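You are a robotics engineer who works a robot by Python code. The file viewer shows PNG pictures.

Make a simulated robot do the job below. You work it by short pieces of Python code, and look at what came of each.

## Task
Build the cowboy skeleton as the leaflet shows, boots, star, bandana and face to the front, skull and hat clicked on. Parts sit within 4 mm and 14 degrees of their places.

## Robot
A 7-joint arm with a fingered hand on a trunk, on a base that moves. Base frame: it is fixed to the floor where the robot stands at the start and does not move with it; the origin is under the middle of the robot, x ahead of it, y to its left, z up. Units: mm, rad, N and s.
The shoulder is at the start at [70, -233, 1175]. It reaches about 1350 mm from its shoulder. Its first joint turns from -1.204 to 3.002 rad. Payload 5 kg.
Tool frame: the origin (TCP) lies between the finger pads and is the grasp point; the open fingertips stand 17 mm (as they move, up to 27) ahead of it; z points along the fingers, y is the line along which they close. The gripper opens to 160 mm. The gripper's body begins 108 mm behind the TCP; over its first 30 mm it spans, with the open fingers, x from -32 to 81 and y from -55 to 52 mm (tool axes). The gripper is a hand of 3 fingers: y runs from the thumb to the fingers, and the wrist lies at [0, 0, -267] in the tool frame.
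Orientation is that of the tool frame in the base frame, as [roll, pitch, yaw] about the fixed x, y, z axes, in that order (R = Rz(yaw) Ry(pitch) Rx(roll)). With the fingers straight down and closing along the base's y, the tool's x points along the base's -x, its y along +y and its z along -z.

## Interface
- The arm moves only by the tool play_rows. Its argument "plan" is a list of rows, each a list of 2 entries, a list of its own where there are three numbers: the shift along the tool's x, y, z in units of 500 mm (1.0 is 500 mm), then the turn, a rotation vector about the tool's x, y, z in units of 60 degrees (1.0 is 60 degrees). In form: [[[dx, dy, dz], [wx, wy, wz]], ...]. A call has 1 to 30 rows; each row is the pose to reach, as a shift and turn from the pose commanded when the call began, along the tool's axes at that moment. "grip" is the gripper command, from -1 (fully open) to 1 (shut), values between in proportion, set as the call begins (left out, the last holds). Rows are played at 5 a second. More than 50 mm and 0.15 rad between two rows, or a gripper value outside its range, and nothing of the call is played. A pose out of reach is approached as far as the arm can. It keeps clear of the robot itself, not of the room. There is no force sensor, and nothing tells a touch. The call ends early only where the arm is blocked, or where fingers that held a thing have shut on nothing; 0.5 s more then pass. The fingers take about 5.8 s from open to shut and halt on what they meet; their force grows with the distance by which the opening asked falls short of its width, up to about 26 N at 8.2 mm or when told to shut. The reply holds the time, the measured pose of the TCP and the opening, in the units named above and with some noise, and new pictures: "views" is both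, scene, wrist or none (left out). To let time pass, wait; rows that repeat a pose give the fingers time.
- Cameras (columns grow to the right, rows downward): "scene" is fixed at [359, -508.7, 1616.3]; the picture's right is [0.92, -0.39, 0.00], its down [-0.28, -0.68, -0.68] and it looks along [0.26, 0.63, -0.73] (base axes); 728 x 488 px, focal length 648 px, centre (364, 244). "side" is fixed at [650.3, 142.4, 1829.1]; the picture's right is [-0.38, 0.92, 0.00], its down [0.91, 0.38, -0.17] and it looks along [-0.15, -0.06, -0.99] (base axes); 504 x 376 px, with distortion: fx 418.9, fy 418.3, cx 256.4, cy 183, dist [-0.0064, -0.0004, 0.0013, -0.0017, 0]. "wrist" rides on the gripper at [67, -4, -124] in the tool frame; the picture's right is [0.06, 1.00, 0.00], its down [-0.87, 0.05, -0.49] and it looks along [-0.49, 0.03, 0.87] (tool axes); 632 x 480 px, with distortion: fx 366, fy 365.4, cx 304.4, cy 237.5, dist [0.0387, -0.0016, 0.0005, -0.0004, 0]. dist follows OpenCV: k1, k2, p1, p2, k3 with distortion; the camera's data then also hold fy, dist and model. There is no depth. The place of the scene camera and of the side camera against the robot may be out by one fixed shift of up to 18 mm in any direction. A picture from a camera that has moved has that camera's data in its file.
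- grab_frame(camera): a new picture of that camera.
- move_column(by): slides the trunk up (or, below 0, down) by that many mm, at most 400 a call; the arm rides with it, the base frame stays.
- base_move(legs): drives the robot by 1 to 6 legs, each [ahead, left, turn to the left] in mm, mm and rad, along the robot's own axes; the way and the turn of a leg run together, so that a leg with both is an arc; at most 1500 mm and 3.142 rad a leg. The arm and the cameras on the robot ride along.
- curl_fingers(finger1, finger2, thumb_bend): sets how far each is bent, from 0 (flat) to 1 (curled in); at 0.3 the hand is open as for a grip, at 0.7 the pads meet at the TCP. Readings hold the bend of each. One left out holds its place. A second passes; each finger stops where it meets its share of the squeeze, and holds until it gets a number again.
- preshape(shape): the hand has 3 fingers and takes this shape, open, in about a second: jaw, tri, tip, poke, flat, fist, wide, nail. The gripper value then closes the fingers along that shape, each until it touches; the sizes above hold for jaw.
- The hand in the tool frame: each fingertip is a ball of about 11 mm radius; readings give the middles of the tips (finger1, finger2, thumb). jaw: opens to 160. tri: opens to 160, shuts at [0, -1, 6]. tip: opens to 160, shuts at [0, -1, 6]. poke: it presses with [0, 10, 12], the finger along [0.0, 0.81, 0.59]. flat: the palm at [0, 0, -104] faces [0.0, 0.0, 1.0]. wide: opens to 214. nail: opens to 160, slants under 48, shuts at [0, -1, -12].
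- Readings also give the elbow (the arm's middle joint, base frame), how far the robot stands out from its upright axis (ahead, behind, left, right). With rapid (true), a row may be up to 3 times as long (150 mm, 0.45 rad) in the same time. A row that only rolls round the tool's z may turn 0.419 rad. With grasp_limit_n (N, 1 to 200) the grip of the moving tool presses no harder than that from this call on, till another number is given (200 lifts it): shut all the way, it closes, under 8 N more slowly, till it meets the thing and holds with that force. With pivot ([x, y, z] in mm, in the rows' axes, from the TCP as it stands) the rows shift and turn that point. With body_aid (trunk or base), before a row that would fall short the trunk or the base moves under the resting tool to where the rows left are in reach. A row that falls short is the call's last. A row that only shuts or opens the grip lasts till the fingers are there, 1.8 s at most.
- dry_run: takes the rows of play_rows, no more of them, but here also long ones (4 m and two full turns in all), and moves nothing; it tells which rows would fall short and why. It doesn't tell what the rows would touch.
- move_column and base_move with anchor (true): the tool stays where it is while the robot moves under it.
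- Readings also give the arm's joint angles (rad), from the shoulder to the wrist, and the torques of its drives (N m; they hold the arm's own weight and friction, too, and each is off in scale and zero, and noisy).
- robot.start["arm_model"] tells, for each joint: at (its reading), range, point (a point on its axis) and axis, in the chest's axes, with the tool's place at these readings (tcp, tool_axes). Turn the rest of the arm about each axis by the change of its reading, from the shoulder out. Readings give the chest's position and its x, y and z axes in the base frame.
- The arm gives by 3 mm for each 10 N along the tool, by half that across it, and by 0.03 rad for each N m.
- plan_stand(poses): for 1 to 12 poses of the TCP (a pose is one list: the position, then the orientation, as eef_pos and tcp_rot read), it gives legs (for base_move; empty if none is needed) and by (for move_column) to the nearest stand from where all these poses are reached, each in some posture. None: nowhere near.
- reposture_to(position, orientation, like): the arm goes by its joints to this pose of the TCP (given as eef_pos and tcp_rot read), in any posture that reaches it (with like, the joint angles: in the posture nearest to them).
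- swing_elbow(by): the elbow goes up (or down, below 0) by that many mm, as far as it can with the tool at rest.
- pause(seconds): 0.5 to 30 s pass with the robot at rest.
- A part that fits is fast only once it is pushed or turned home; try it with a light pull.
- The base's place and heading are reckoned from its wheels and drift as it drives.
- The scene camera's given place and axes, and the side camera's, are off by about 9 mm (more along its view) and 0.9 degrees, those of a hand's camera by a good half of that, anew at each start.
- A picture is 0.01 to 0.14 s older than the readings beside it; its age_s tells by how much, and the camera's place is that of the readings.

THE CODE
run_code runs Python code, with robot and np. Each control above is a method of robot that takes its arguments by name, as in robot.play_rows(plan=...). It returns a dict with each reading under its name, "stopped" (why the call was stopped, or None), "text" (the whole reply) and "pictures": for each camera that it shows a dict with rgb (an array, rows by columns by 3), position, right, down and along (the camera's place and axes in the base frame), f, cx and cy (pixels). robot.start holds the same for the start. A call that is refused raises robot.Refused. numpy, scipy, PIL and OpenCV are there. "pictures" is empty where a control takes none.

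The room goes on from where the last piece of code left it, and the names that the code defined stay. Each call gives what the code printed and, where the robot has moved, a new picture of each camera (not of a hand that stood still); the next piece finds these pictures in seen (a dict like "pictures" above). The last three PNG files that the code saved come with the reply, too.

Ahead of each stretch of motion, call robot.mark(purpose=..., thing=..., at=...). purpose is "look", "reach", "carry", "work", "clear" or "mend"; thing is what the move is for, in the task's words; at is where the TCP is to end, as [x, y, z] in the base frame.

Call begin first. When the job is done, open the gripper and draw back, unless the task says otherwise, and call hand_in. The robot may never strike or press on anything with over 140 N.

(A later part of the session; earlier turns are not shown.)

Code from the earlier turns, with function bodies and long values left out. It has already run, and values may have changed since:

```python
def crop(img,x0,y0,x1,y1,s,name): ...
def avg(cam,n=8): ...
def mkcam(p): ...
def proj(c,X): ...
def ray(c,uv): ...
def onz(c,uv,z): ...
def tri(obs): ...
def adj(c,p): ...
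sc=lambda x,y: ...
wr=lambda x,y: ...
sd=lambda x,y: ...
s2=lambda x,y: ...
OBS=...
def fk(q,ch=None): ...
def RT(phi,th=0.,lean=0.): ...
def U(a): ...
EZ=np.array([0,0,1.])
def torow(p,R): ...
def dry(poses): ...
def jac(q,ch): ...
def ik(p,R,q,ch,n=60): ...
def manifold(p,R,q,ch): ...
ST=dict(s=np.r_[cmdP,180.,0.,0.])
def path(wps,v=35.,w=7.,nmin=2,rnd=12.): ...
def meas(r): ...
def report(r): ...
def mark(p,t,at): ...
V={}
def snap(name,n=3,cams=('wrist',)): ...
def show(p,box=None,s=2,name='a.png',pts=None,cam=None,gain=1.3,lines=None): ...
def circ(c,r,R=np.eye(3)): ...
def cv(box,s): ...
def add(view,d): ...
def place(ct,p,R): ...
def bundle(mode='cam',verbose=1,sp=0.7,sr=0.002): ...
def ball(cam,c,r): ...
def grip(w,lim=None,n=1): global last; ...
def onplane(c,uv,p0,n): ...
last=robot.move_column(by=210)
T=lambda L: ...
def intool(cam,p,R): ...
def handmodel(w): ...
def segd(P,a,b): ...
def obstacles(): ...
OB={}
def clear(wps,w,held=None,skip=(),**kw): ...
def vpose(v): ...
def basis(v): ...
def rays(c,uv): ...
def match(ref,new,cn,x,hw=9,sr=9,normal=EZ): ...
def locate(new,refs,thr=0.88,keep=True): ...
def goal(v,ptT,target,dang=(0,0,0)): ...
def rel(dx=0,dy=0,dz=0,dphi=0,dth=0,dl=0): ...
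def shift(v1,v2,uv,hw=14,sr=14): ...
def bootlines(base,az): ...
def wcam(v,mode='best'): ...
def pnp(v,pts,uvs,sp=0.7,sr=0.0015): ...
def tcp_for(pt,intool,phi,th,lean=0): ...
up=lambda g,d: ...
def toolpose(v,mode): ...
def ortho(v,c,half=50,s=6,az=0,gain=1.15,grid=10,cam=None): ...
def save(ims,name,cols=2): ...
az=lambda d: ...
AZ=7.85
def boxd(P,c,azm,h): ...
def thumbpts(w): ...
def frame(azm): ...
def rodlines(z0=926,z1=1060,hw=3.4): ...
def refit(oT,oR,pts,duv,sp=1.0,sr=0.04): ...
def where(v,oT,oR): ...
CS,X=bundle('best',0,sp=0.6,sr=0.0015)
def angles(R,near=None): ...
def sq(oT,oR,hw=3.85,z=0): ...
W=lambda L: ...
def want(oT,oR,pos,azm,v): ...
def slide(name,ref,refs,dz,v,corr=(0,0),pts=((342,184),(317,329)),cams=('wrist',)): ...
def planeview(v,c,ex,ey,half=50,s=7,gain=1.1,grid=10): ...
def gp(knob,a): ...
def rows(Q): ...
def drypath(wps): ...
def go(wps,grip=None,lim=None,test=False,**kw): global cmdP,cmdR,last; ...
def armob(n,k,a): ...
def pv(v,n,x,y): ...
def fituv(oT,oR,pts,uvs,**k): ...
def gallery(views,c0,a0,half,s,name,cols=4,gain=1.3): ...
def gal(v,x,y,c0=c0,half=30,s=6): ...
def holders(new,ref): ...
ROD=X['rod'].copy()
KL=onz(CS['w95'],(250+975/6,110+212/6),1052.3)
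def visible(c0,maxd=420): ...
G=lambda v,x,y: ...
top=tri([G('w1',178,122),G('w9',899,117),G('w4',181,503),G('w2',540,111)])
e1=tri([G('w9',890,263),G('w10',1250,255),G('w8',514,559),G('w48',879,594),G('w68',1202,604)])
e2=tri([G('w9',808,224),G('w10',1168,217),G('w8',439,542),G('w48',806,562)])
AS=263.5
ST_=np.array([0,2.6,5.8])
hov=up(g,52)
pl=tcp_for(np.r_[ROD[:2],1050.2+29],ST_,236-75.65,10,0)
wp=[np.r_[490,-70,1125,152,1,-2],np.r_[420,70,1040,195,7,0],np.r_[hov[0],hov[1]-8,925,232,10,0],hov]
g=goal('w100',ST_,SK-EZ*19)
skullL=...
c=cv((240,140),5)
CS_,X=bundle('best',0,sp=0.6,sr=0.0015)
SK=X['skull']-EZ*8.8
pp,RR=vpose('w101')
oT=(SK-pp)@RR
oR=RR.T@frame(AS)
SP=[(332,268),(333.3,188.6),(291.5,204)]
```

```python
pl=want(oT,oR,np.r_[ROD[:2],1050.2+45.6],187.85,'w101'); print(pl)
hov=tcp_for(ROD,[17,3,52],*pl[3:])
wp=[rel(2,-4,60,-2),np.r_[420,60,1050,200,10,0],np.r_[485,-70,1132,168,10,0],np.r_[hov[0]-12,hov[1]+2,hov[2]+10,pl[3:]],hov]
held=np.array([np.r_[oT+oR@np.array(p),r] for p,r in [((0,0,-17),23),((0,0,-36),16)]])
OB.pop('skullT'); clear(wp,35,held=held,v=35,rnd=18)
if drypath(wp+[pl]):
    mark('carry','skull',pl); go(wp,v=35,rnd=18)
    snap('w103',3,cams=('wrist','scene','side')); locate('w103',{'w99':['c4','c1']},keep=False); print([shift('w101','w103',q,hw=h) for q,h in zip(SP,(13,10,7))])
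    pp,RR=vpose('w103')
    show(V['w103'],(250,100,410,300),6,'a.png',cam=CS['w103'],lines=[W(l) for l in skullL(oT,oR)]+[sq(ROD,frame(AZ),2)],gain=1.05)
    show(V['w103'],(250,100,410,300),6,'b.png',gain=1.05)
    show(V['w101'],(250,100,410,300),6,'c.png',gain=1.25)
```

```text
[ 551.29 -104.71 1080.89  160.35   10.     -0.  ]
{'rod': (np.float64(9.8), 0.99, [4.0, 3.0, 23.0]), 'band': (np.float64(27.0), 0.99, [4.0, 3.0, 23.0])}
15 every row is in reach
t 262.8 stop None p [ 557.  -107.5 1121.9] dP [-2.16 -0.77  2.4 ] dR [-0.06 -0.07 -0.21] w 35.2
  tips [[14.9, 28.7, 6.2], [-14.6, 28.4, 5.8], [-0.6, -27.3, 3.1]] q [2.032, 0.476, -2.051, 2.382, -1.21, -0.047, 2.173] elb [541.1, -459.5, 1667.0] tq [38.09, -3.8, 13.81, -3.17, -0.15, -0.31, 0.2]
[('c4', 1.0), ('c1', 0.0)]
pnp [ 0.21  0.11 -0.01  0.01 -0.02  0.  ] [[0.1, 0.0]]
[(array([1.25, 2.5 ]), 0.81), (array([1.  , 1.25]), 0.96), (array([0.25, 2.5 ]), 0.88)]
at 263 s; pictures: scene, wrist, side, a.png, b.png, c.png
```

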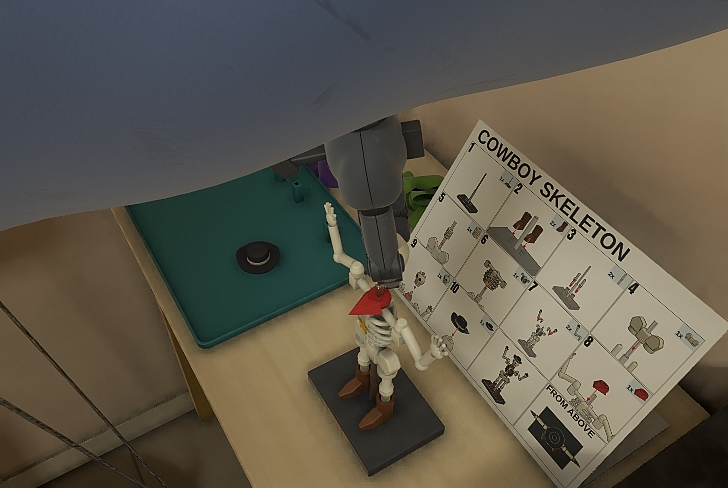

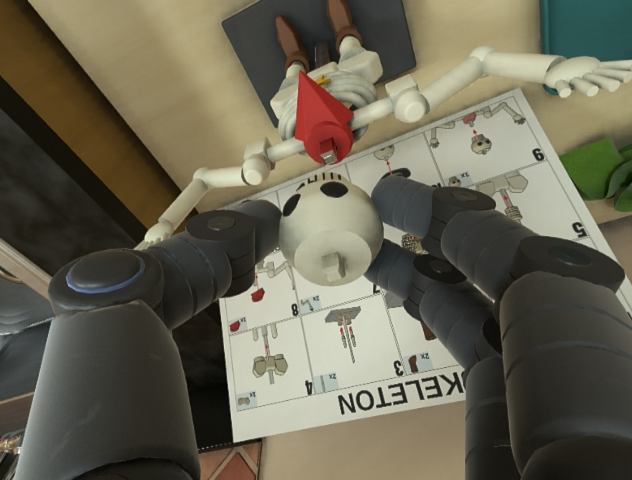

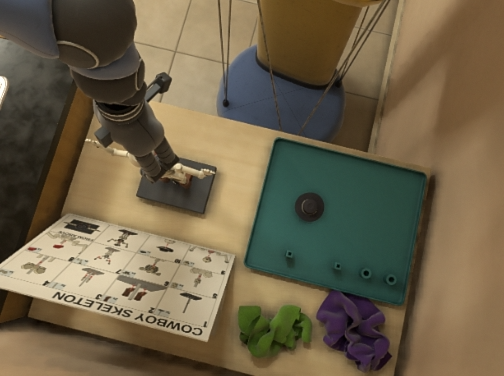

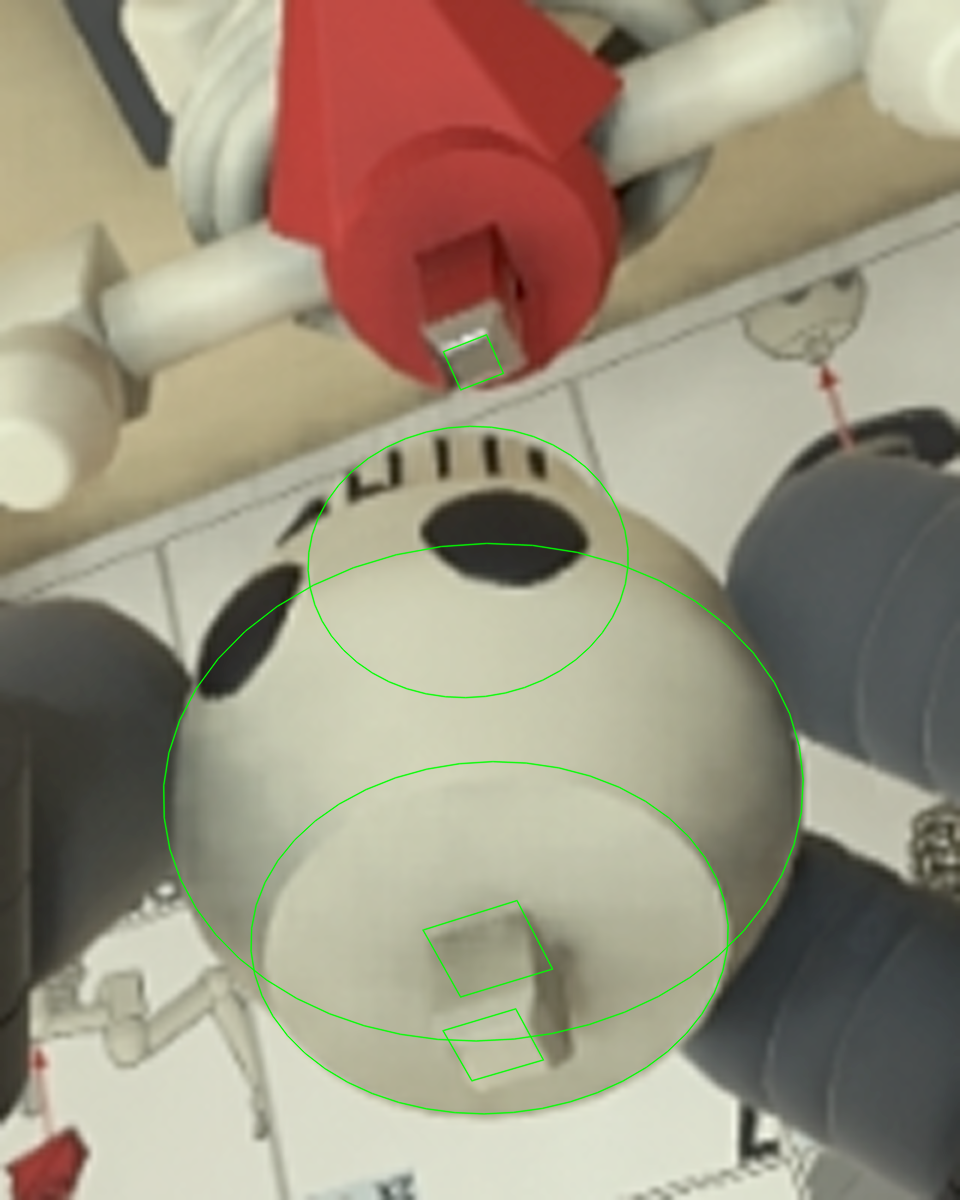

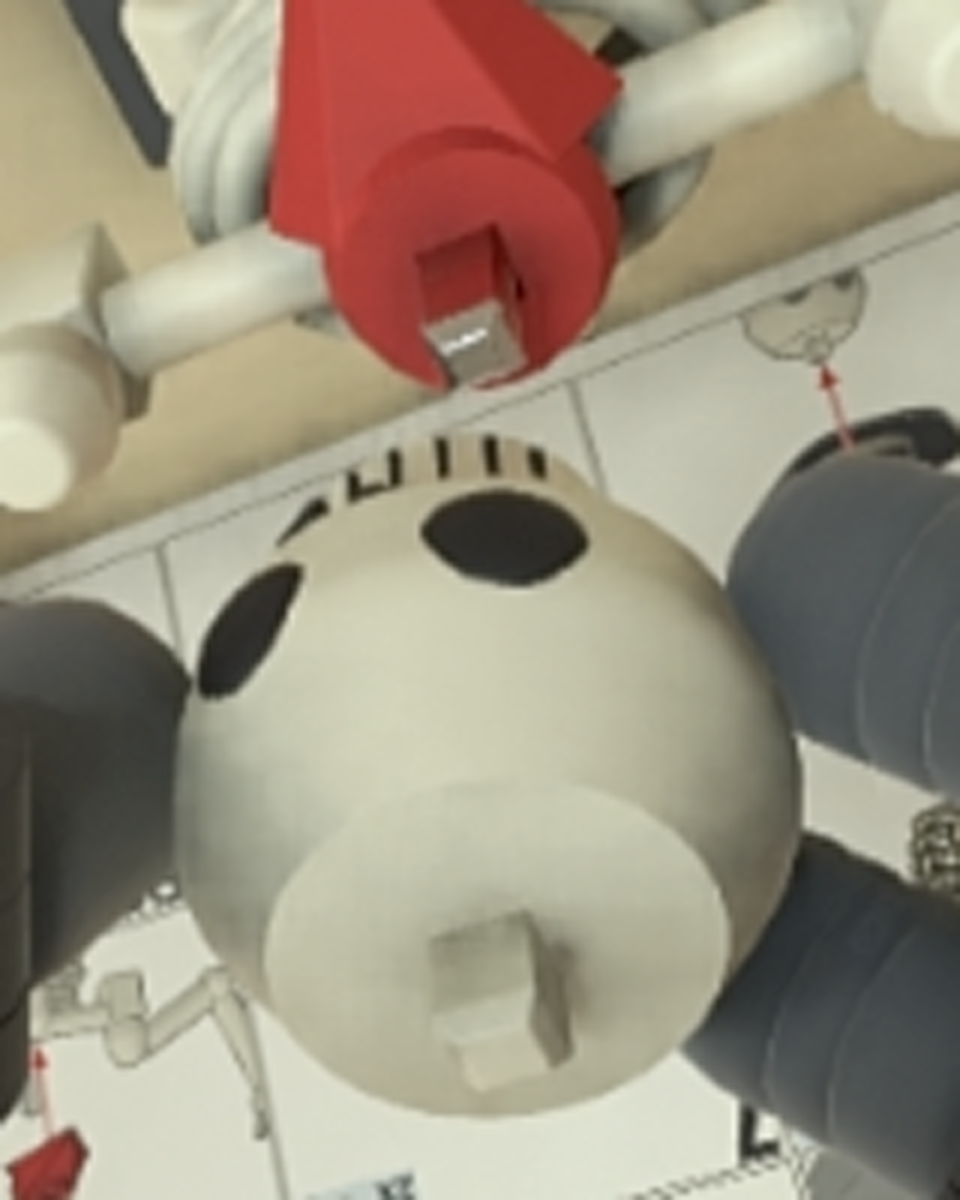

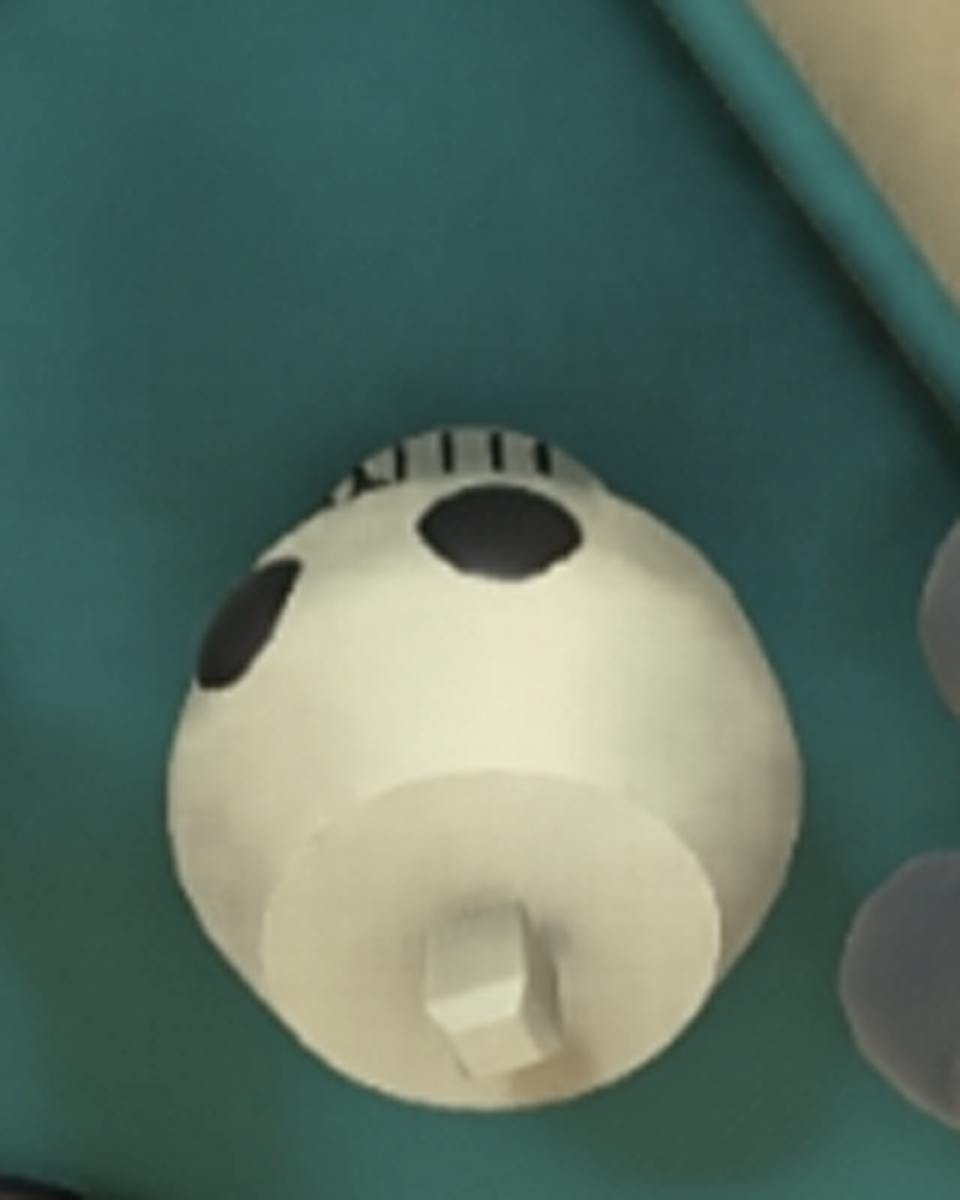

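```python
SPts=np.array([[0,0,8.8],[19.4,-9,-18],[19.4,9,-18],[12,-7,-40]])
oT,oR=refit(oT,oR,SPts,[(1.7,1.7),(0.75,1.0),(0.3,1.1),(-0.85,1.0)],sp=0.5,sr=0.03)
c=cv((250,100),6); uv,s=match('w99','w103',CS['w103'],X['c4']); pnp('w103',[ROD,X['c4']],[c(474,362),uv])
where('w103',oT,oR)
t=want(oT,oR,ROD+EZ*(45.6+3),187.85,'w103'); print(t-ST['s'])
go([up(t,5),t],v=6,rnd=2)
snap('w104',3,cams=('wrist','scene')); X['btip']=np.r_[ROD[:2],1038.2]+U(187.5)*39.4; locate('w104',{'w103':['c4','c1','btip']},keep=False)
print(where('w104',oT,oR)-ROD); pp,RR=vpose('w104')
show(V['w104'],(250,70,410,300),5,'a.png',cam=CS['w104'],lines=[W(sq(oT,oR,3.85,-45.6)),sq(ROD,frame(AZ),2)],pts=[X['btip']],gain=1.05)
show(V['w104_S'],(335,240,425,330),10,'b.png',gain=1.4)
```

```text
refit [-0.27  0.39 -0.51  1.25 -0.66 -0.92] [-0.1 -0.2 -0.   0.2 -0.   0.1  0.  -0.1]
pnp [ 0.2   0.03  0.    0.01 -0.01  0.  ] [[-0.0, 0.0], [0.1, 0.0]]
obj [ 560.04 -104.13 1134.75] az -173.12 up [0.15 1.43]
[ -6.75   2.84 -19.29   0.73  -0.34  -1.42]
t 264.6 stop None p [ 550.6 -103.8 1102.7] dP [-1.81  0.09  2.48] dR [ 0.11 -0.18 -0.33] w 35.4
  tips [[14.9, 28.7, 6.2], [-14.6, 28.4, 5.8], [-0.6, -27.3, 3.1]] q [1.993, 0.485, -2.059, 2.395, -1.19, -0.103, 2.166] elb [542.4, -467.1, 1647.6] tq [37.09, -4.01, 13.32, -1.92, 0.08, -0.48, 0.15]
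[('c4', 1.0), ('c1', 0.0), ('btip', 0.72)]
pnp [-0.06 -0.17  0.04 -0.01  0.    0.  ] [[-0.1, 0.0]]
obj [ 552.99 -101.52 1115.71] az -172.27 up [-0.1  -0.14]
[-0.22  0.09 48.77]
at 265 s; pictures: scene, wrist, side, a.png, b.png
```

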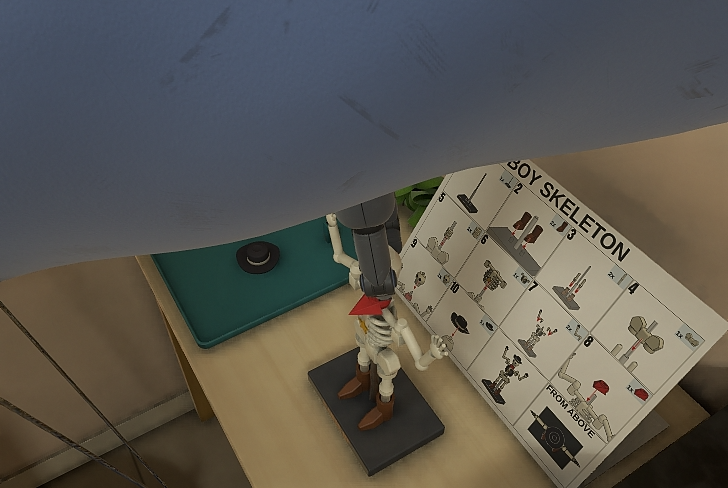

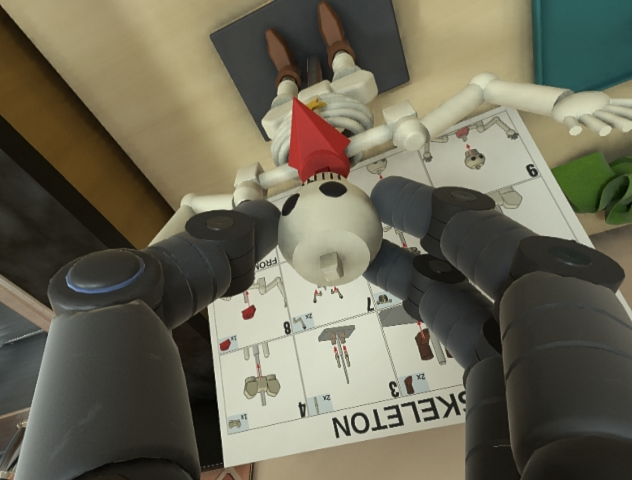

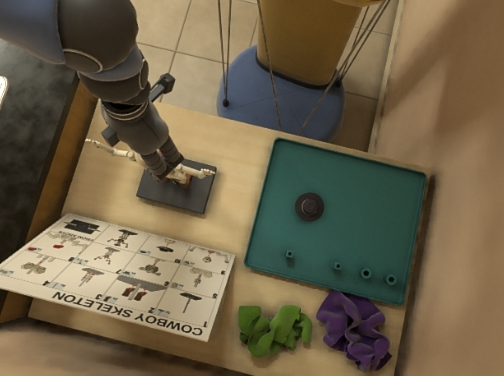

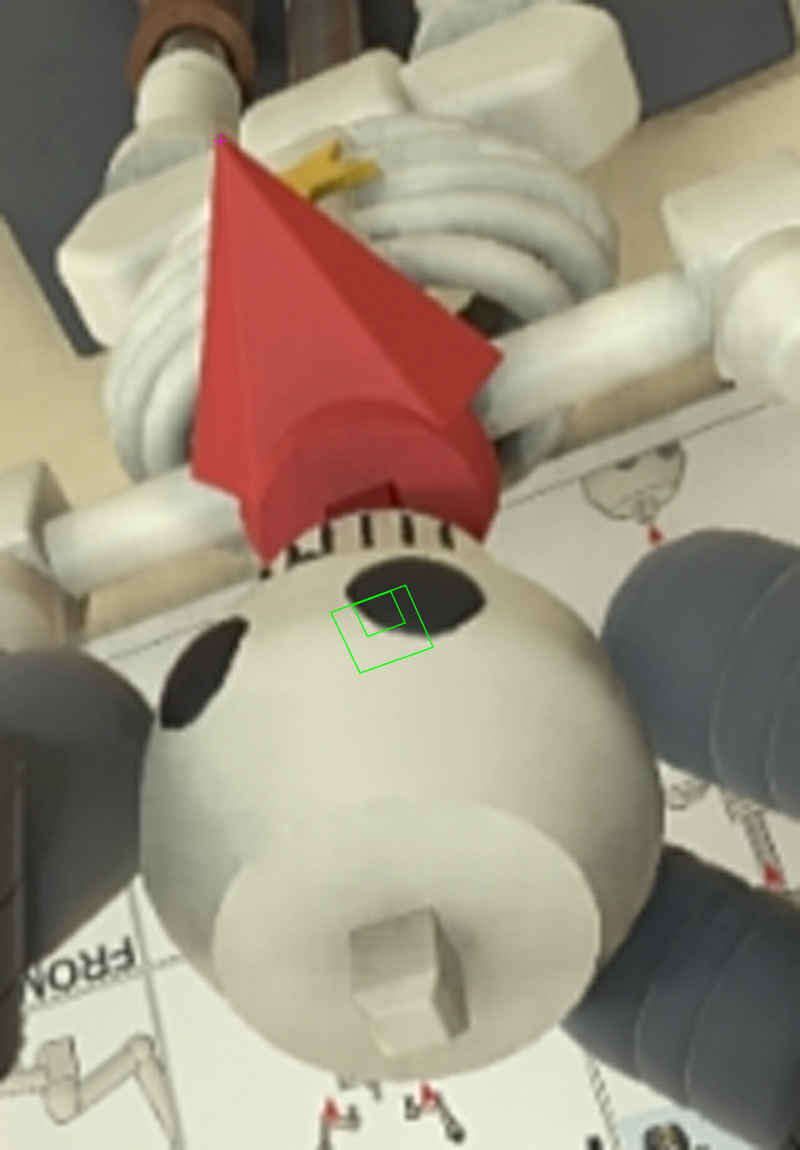

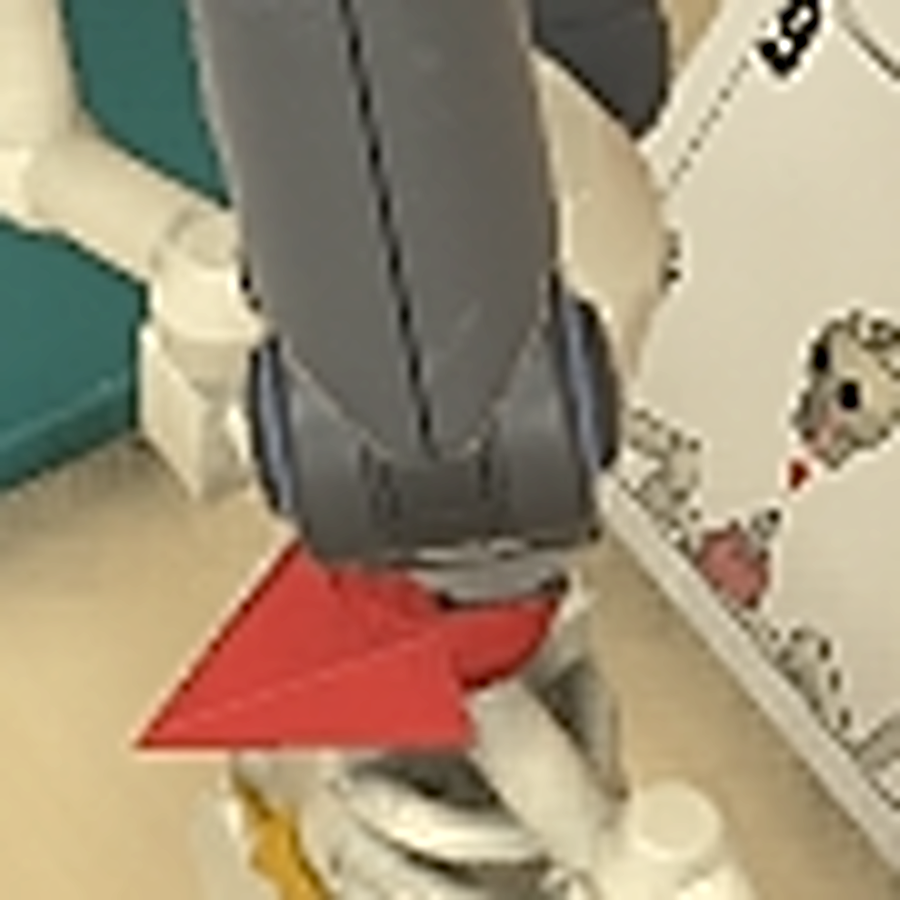

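```python
def chk(name,ref,prev,pts,hws,cams=('wrist',),base=None):
    snap(name,3,cams=cams)
    cn=wcam(name);P=[];UV=[]
    for n,hw in REFS:
        uv,s=match(prev,name,cn,X[n],hw=hw,sr=12)
        if s>.85:P.append(X[n]);UV.append(uv)
    pnp(name,P,UV,sp=2.5,sr=0.002)
    e=where(name,oT,oR)-ROD; sh=[shift(ref,name,q,hw=h) for q,h in zip(pts,hws)]
    print('  e',e,'tool-cmd',vpose(name)[0]-ST['s'][:3],sh); return e,sh
X['kL']=KL; X['c4b']=X['c4']
X['lf1']=onz(CS['w104'],(517,108),799); X['trayc']=onz(CS['w104'],(538,88),812)
REFS=[('c4',9),('btip',6),('kL',16),('lf1',8),('trayc',12)]
go([rel(0.2,0,-11)],v=2.5,rnd=0)
e,sh=chk('w105','w104','w104',SP,(13,10,7))
show(V['w105'],(250,70,410,300),5,'a.png',cam=CS['w105'],pts=[X['btip']],gain=1.05)
```

```text
t 266.3 stop None p [ 550.9 -103.7 1091.1] dP [-1.71  0.19  1.88] dR [ 0.02 -0.09 -0.41] w 35.5
  tips [[14.9, 28.7, 6.2], [-15.4, 27.1, 5.7], [-0.6, -27.3, 3.1]] q [1.974, 0.48, -2.066, 2.389, -1.189, -0.122, 2.166] elb [549.4, -464.0, 1637.9] tq [38.02, -4.76, 14.36, -1.22, 0.14, -0.6, 0.15]
pnp [ 0.77  0.31 -0.38 -0.11  0.35  0.42] [[0.7, 0.4], [-0.5, -0.6], [0.5, 1.8], [-1.6, -0.8], [0.1, -0.6]]
obj [ 554.06 -100.69 1104.34] az -171.92 up [0.34 0.04]
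  e [ 0.85  0.91 37.4 ] tool-cmd [0.02 0.52 1.58] [(array([-0.25,  0.5 ]), 0.99), (array([-0.25,  0.25]), 0.99), (array([ 0.  , -0.25]), 1.0)]
at 266 s; pictures: scene, wrist, side, a.png
```

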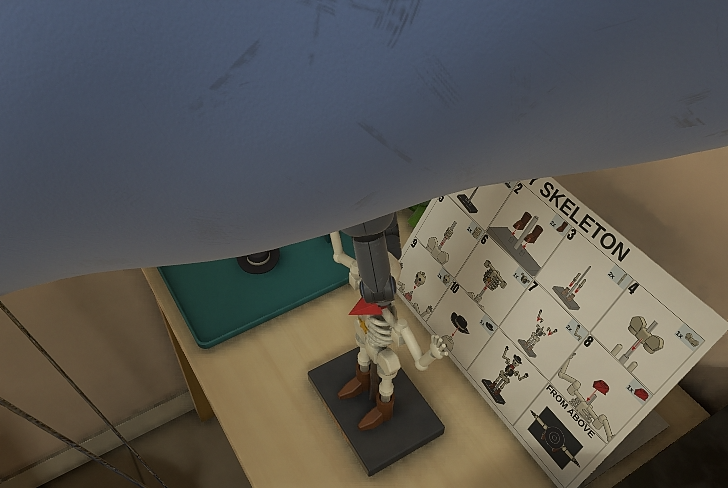

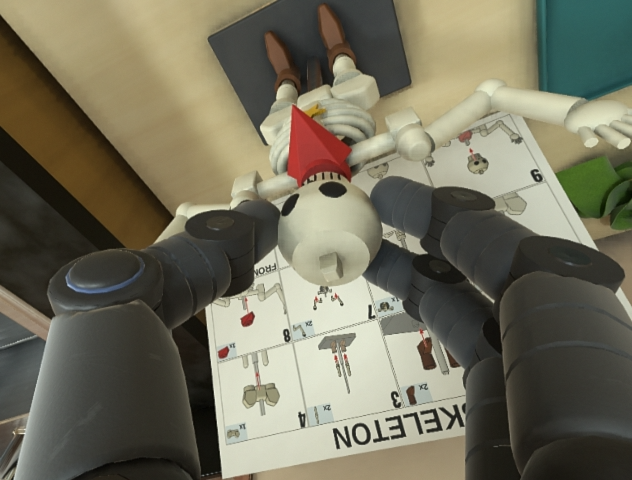

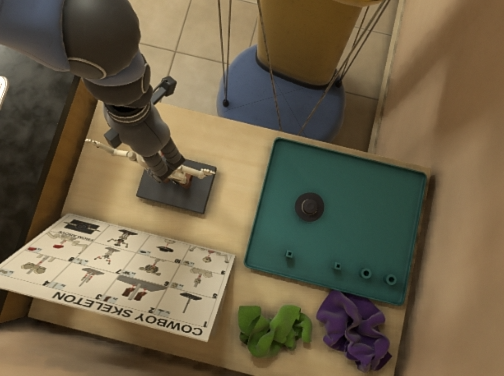

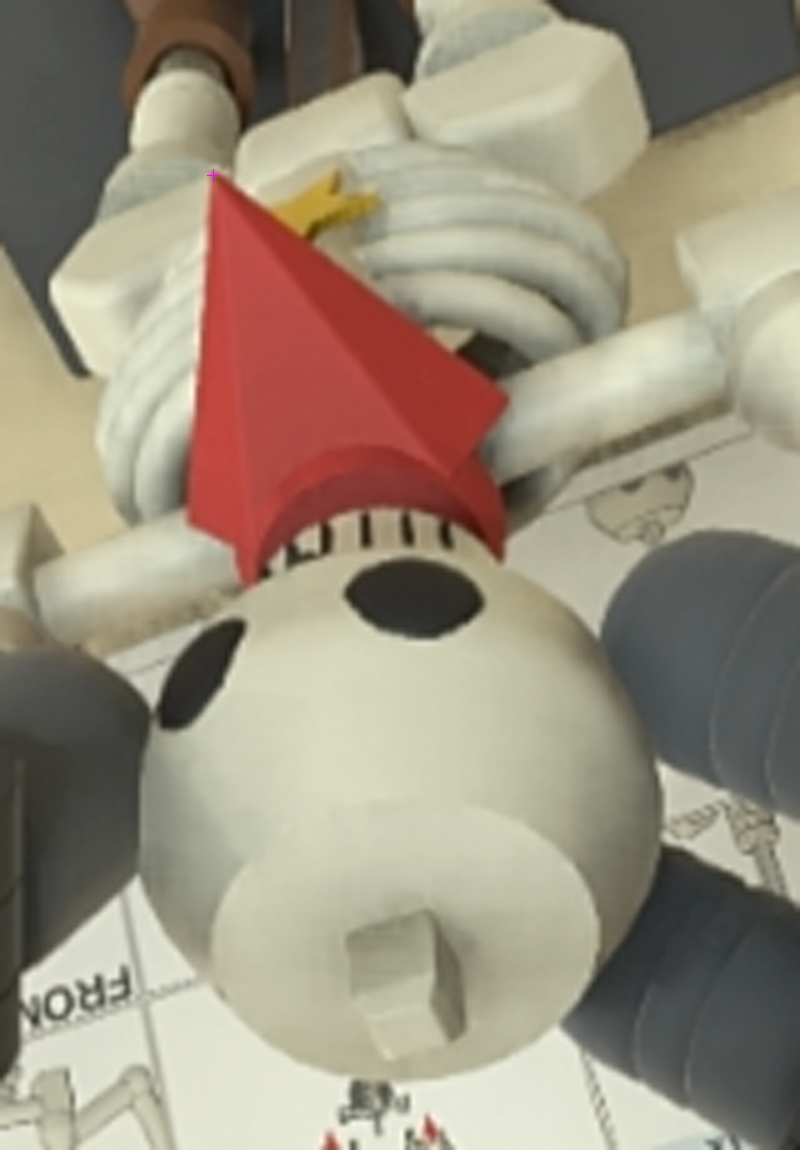

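```python
REFS=[('c4',9),('c2',9),('btip',5)]
e,sh=chk('w105','w104','w104',SP,(13,10,7))
mark('work','skull',rel(0,0,-8.5))
go([rel(0,0,-9)],v=2,rnd=0)
e,sh=chk('w106','w104','w105',SP,(13,10,7))
show(V['w106'],(270,90,390,230),8,'a.png',cam=CS['w106'],pts=[X['btip']],gain=1.05)
```

```text
pnp [-0.23 -0.05  0.99  0.05 -0.03  0.06] [[0.0, 0.2], [0.2, -0.1], [-0.1, -0.0]]
obj [ 552.98 -101.1  1105.72] az -172.28 up [-0.04 -0.12]
  e [-0.22  0.51 38.78] tool-cmd [-0.99  0.16  2.94] [(array([-0.25,  0.5 ]), 0.99), (array([-0.25,  0.25]), 0.99), (array([ 0.  , -0.25]), 1.0)]
t 268.0 stop None p [ 551.4 -104.3 1082.9] dP [-1.21 -0.41  2.68] dR [-0.12 -0.16 -0.37] w 35.5
  tips [[14.9, 28.7, 6.2], [-15.4, 27.1, 5.7], [-0.6, -27.3, 3.1]] q [1.967, 0.473, -2.08, 2.384, -1.18, -0.136, 2.162] elb [552.8, -460.9, 1634.6] tq [36.67, -4.8, 13.84, -1.93, 0.84, -0.51, 0.28]
pnp [-0.82  0.23  0.7   0.08  0.07 -0.03] [[0.1, -0.2], [0.0, 0.0], [-0.1, 0.1]]
obj [ 552.86 -101.3  1096.63] az -172.34 up [-0.01  0.  ]
  e [-0.35  0.31 29.69] tool-cmd [-1.12 -0.07  2.86] [(array([0.25, 0.75]), 0.99), (array([-0.5,  0.5]), 0.99), (array([0., 0.]), 0.98)]
at 268 s; pictures: scene, wrist, side, a.png
```

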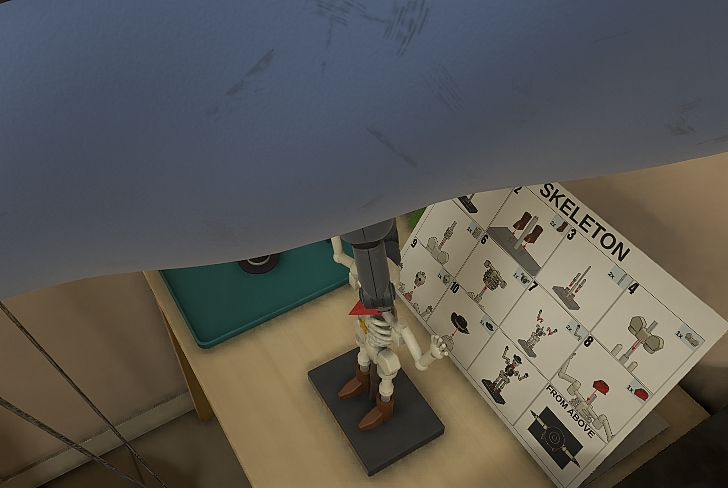

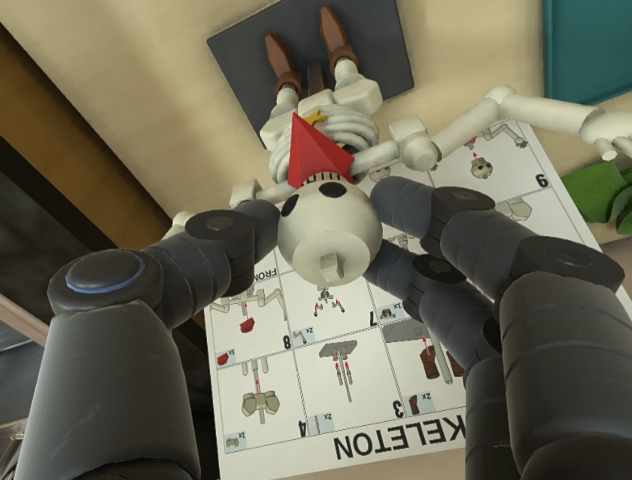

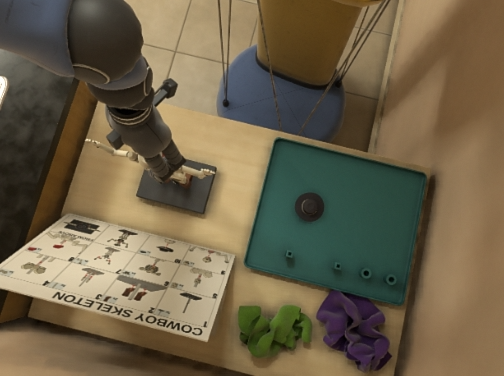

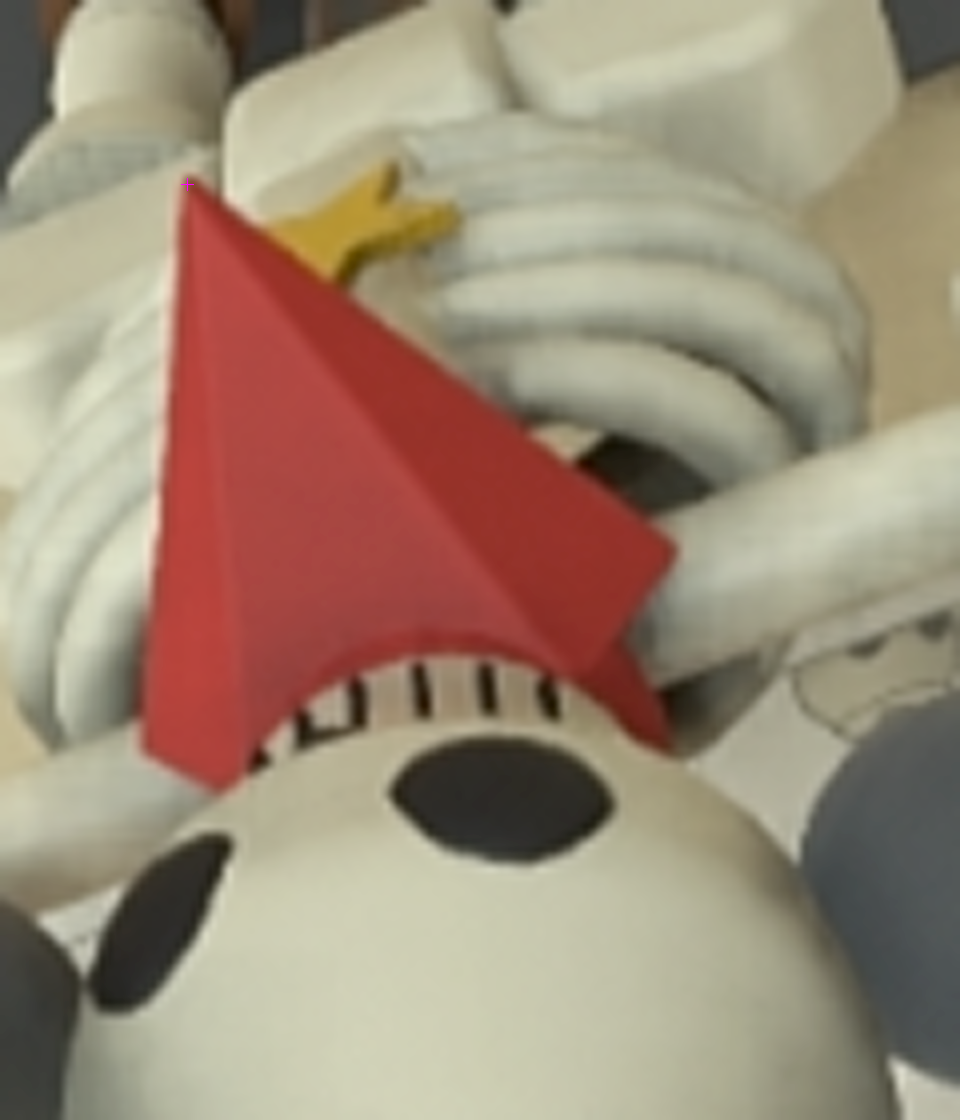

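```python
z0=ST['s'][2]
go([rel(0,0,-5.5)],v=1.5,rnd=0)
e,sh=chk('w107','w104','w106',SP,(13,10,7))
print([shift('w106','w107',q,hw=h) for q,h in [((294,114),5),((354,158),5),((207,40),8),((414,88),8)]])
show(V['w107'],(270,90,390,230),8,'a.png',cam=CS['w107'],pts=[X['btip']],gain=1.05)
```

```text
t 269.5 stop None p [ 550.4 -103.9 1082.7] dP [-2.21 -0.01  7.98] dR [-0.27 -0.05 -0.29] w 36.1
  tips [[14.3, 28.0, 7.0], [-15.4, 27.1, 5.7], [-0.6, -27.3, 3.1]] q [1.965, 0.473, -2.08, 2.381, -1.182, -0.138, 2.162] elb [552.5, -458.4, 1634.3] tq [32.09, -5.03, 10.43, -1.96, 0.98, -0.32, 0.25]
pnp [-0.18  0.23  2.6   0.07 -0.04 -0.03] [[0.0, -0.1], [0.2, 0.2], [-0.1, -0.0]]
obj [ 553.07 -101.05 1095.74] az -172.25 up [-0.02  0.15]
  e [-0.14  0.55 28.8 ] tool-cmd [-0.91  0.14  7.47] [(array([-0.25,  2.  ]), 0.99), (array([-0.75,  1.5 ]), 0.99), (array([-1.  ,  1.75]), 0.98)]
[(array([0. , 0.5]), 0.99), (array([0.  , 0.25]), 1.0), (array([ 0. , -0.5]), 1.0), (array([0.5, 0. ]), 1.0)]
at 270 s; pictures: scene, wrist, side, a.png
```

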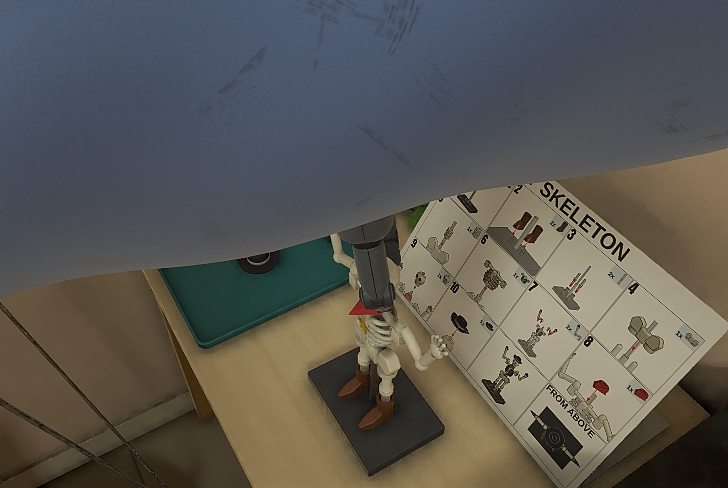

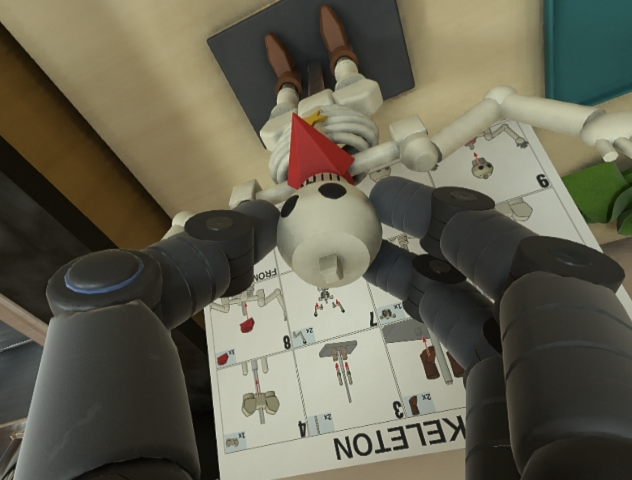

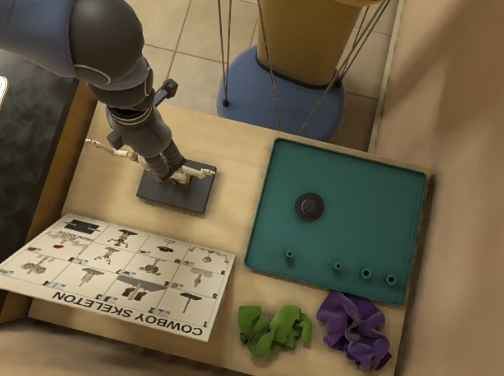

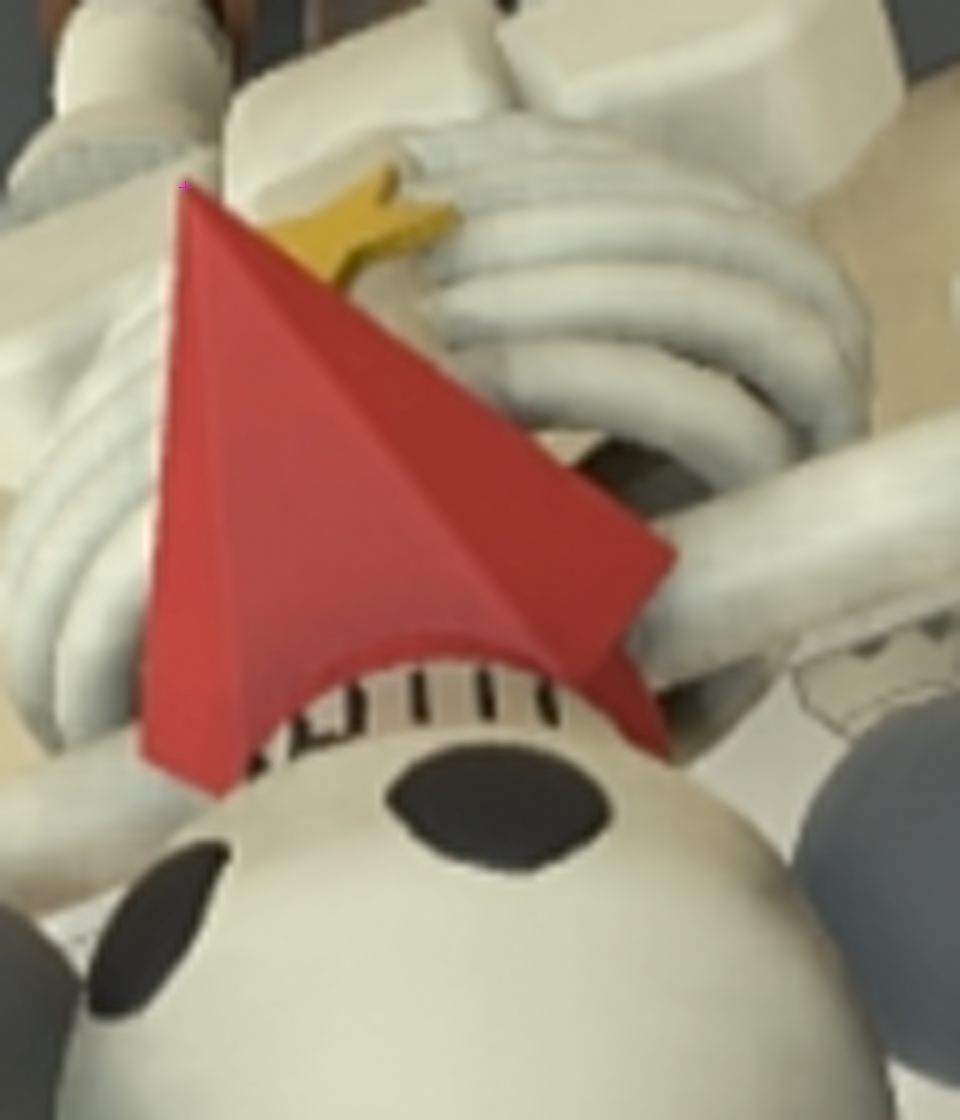

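```python
go([rel(0,0,-4.5)],v=1.5,rnd=0,lim=26,grip=0)
e,sh=chk('w108','w104','w107',SP,(13,10,7))
print([shift('w106','w108',q,hw=h) for q,h in [((294,114),5),((354,158),5),((207,40),8),((414,88),8)]])
show(V['w108'],(270,90,390,230),8,'a.png',cam=CS['w108'],pts=[X['btip']],gain=1.05)
```

```text
t 270.8 stop None p [ 550.  -104.5 1081.6] dP [-2.61 -0.61 11.38] dR [-0.09 -0.23 -0.31] w 36.2
  tips [[14.3, 28.0, 7.0], [-15.4, 27.1, 5.7], [-0.6, -27.3, 3.1]] q [1.962, 0.475, -2.08, 2.381, -1.182, -0.143, 2.159] elb [555.1, -459.6, 1632.3] tq [26.92, -5.88, 7.49, -1.28, 1.82, 0.09, 0.13]
pnp [ 0.49  0.08  4.18 -0.03  0.05 -0.01] [[-0.2, -0.1], [0.1, 0.0], [0.1, 0.1]]
obj [ 553.26 -101.5  1094.52] az -172.25 up [-0.11  0.07]
  e [ 0.06  0.11 27.58] tool-cmd [-0.69 -0.29 10.75] [(array([1.25, 3.75]), 0.98), (array([0.75, 2.75]), 0.98), (array([0.75, 2.25]), 0.98)]
[(array([0.5 , 0.75]), 0.98), (array([0.75, 1.  ]), 0.99), (array([-0.25, -0.75]), 1.0), (array([ 0.75, -0.5 ]), 1.0)]
at 271 s; pictures: scene, wrist, side, a.png
```

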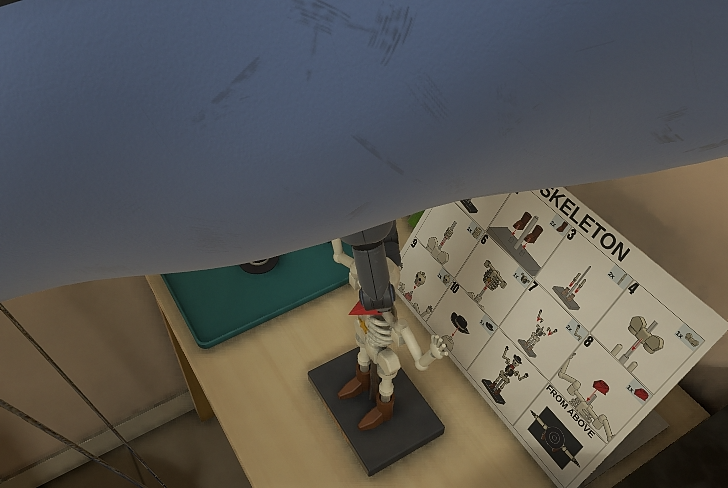

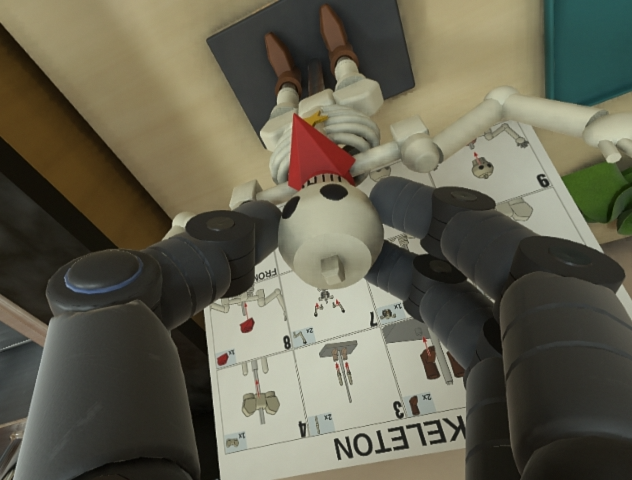

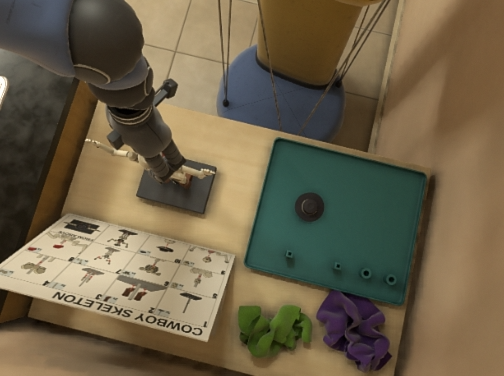

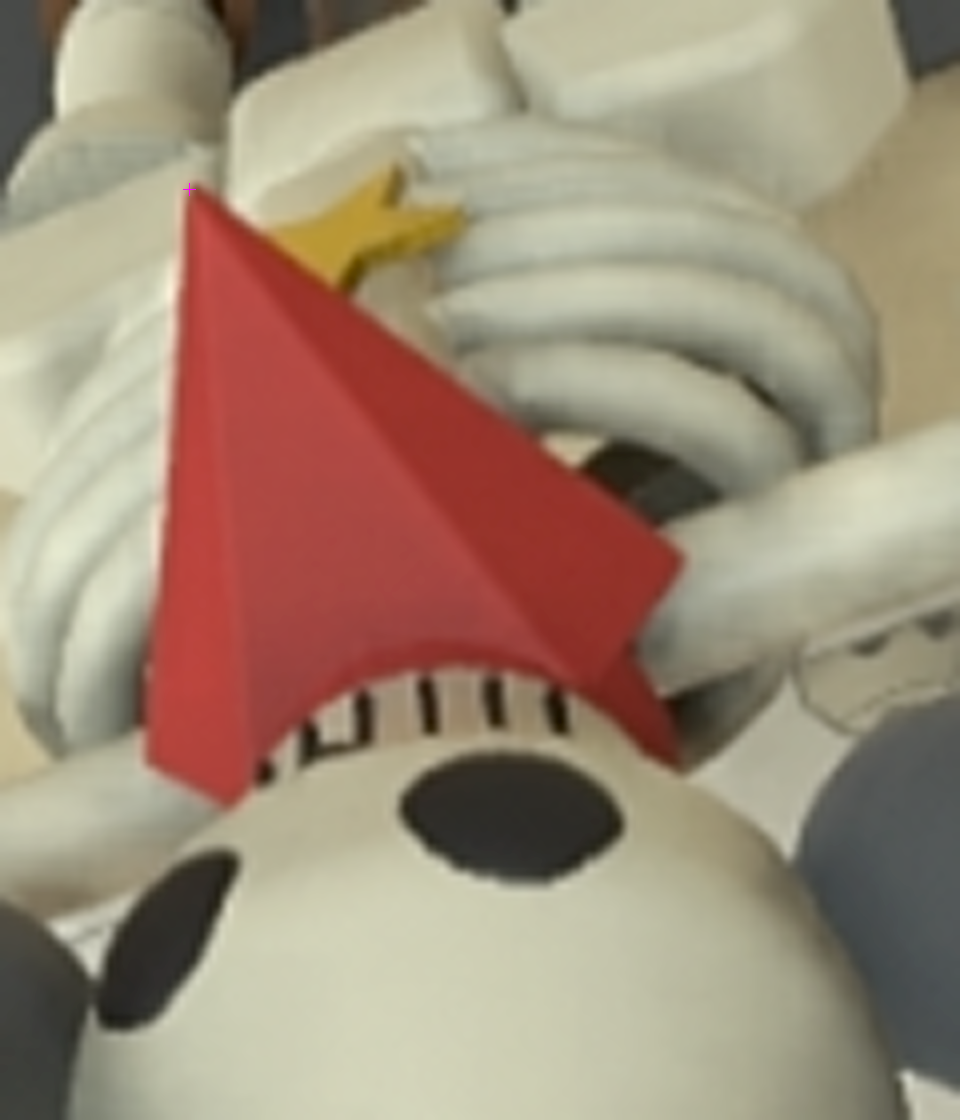

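```python
go([rel(0,0,z0+0.5-ST['s'][2])],v=4,rnd=0)
grip(0,2,n=1)
snap('w109a',2)
go([rel(0,0,5)],v=1.5,rnd=0)
e,sh=chk('w109','w109a','w106',SP,(13,10,7))
print([shift('w109a','w109',q,hw=h) for q,h in [((294,114),5),((354,158),5),((207,40),8),((414,88),8)]])
show(V['w109'],(270,90,390,230),8,'a.png',cam=CS['w109'],pts=[X['btip']],gain=1.05)
```

```text
t 272.0 stop None p [ 550.5 -104.6 1082.4] dP [-2.11 -0.71  1.68] dR [-0.12  0.02 -0.32] w 36.0
  tips [[14.3, 28.0, 7.0], [-15.4, 27.1, 5.7], [-0.6, -27.3, 3.1]] q [1.965, 0.475, -2.077, 2.386, -1.185, -0.136, 2.164] elb [552.3, -461.4, 1633.6] tq [39.7, -3.84, 15.86, -1.06, 0.31, -0.75, 0.17]
t 272.7 stop None p [ 550.5 -103.2 1083.5] dP [-2.11  0.69  2.78] dR [-0.16 -0.09 -0.32] w 34.7
  tips [[15.6, 27.8, 6.0], [-15.2, 28.4, 5.7], [0.5, -28.1, 5.4]] q [1.965, 0.476, -2.075, 2.386, -1.185, -0.136, 2.164] elb [552.3, -461.4, 1633.6] tq [38.76, -2.93, 14.88, -2.54, 0.23, -0.83, 0.13]
  bend [0.61, 0.61, 0.61]
t 274.2 stop None p [ 551.1 -103.  1087.3] dP [-1.51  0.89  1.58] dR [ 0.11 -0.18 -0.33] w 35.6
  tips [[15.2, 30.1, 7.3], [-14.2, 28.6, 6.0], [-0.1, -29.3, 4.7]] q [1.97, 0.48, -2.07, 2.388, -1.187, -0.131, 2.164] elb [550.2, -462.4, 1633.1] tq [39.9, -4.45, 15.62, -0.53, -0.1, -0.65, 0.22]
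pnp [-0.29 -0.1  -0.11 -0.03 -0.02 -0.04] [[-0.0, -0.1], [-0.0, 0.1], [0.0, -0.0]]
obj [ 553.29 -101.23 1100.66] az -172.3 up [-0.12 -0.13]
  e [ 0.09  0.38 33.72] tool-cmd [-0.66  0.03  1.38] [(array([-1.25, -8.5 ]), 0.97), (array([-1.5, -7. ]), 0.98), (array([-1. , -6.5]), 0.99)]
[(array([-0.75, -4.25]), 0.95), (array([-1.75, -5.  ]), 0.99), (array([-0.5 , -1.75]), 1.0), (array([-2.  , -1.75]), 0.99)]
at 274 s; pictures: scene, wrist, side, a.png
```

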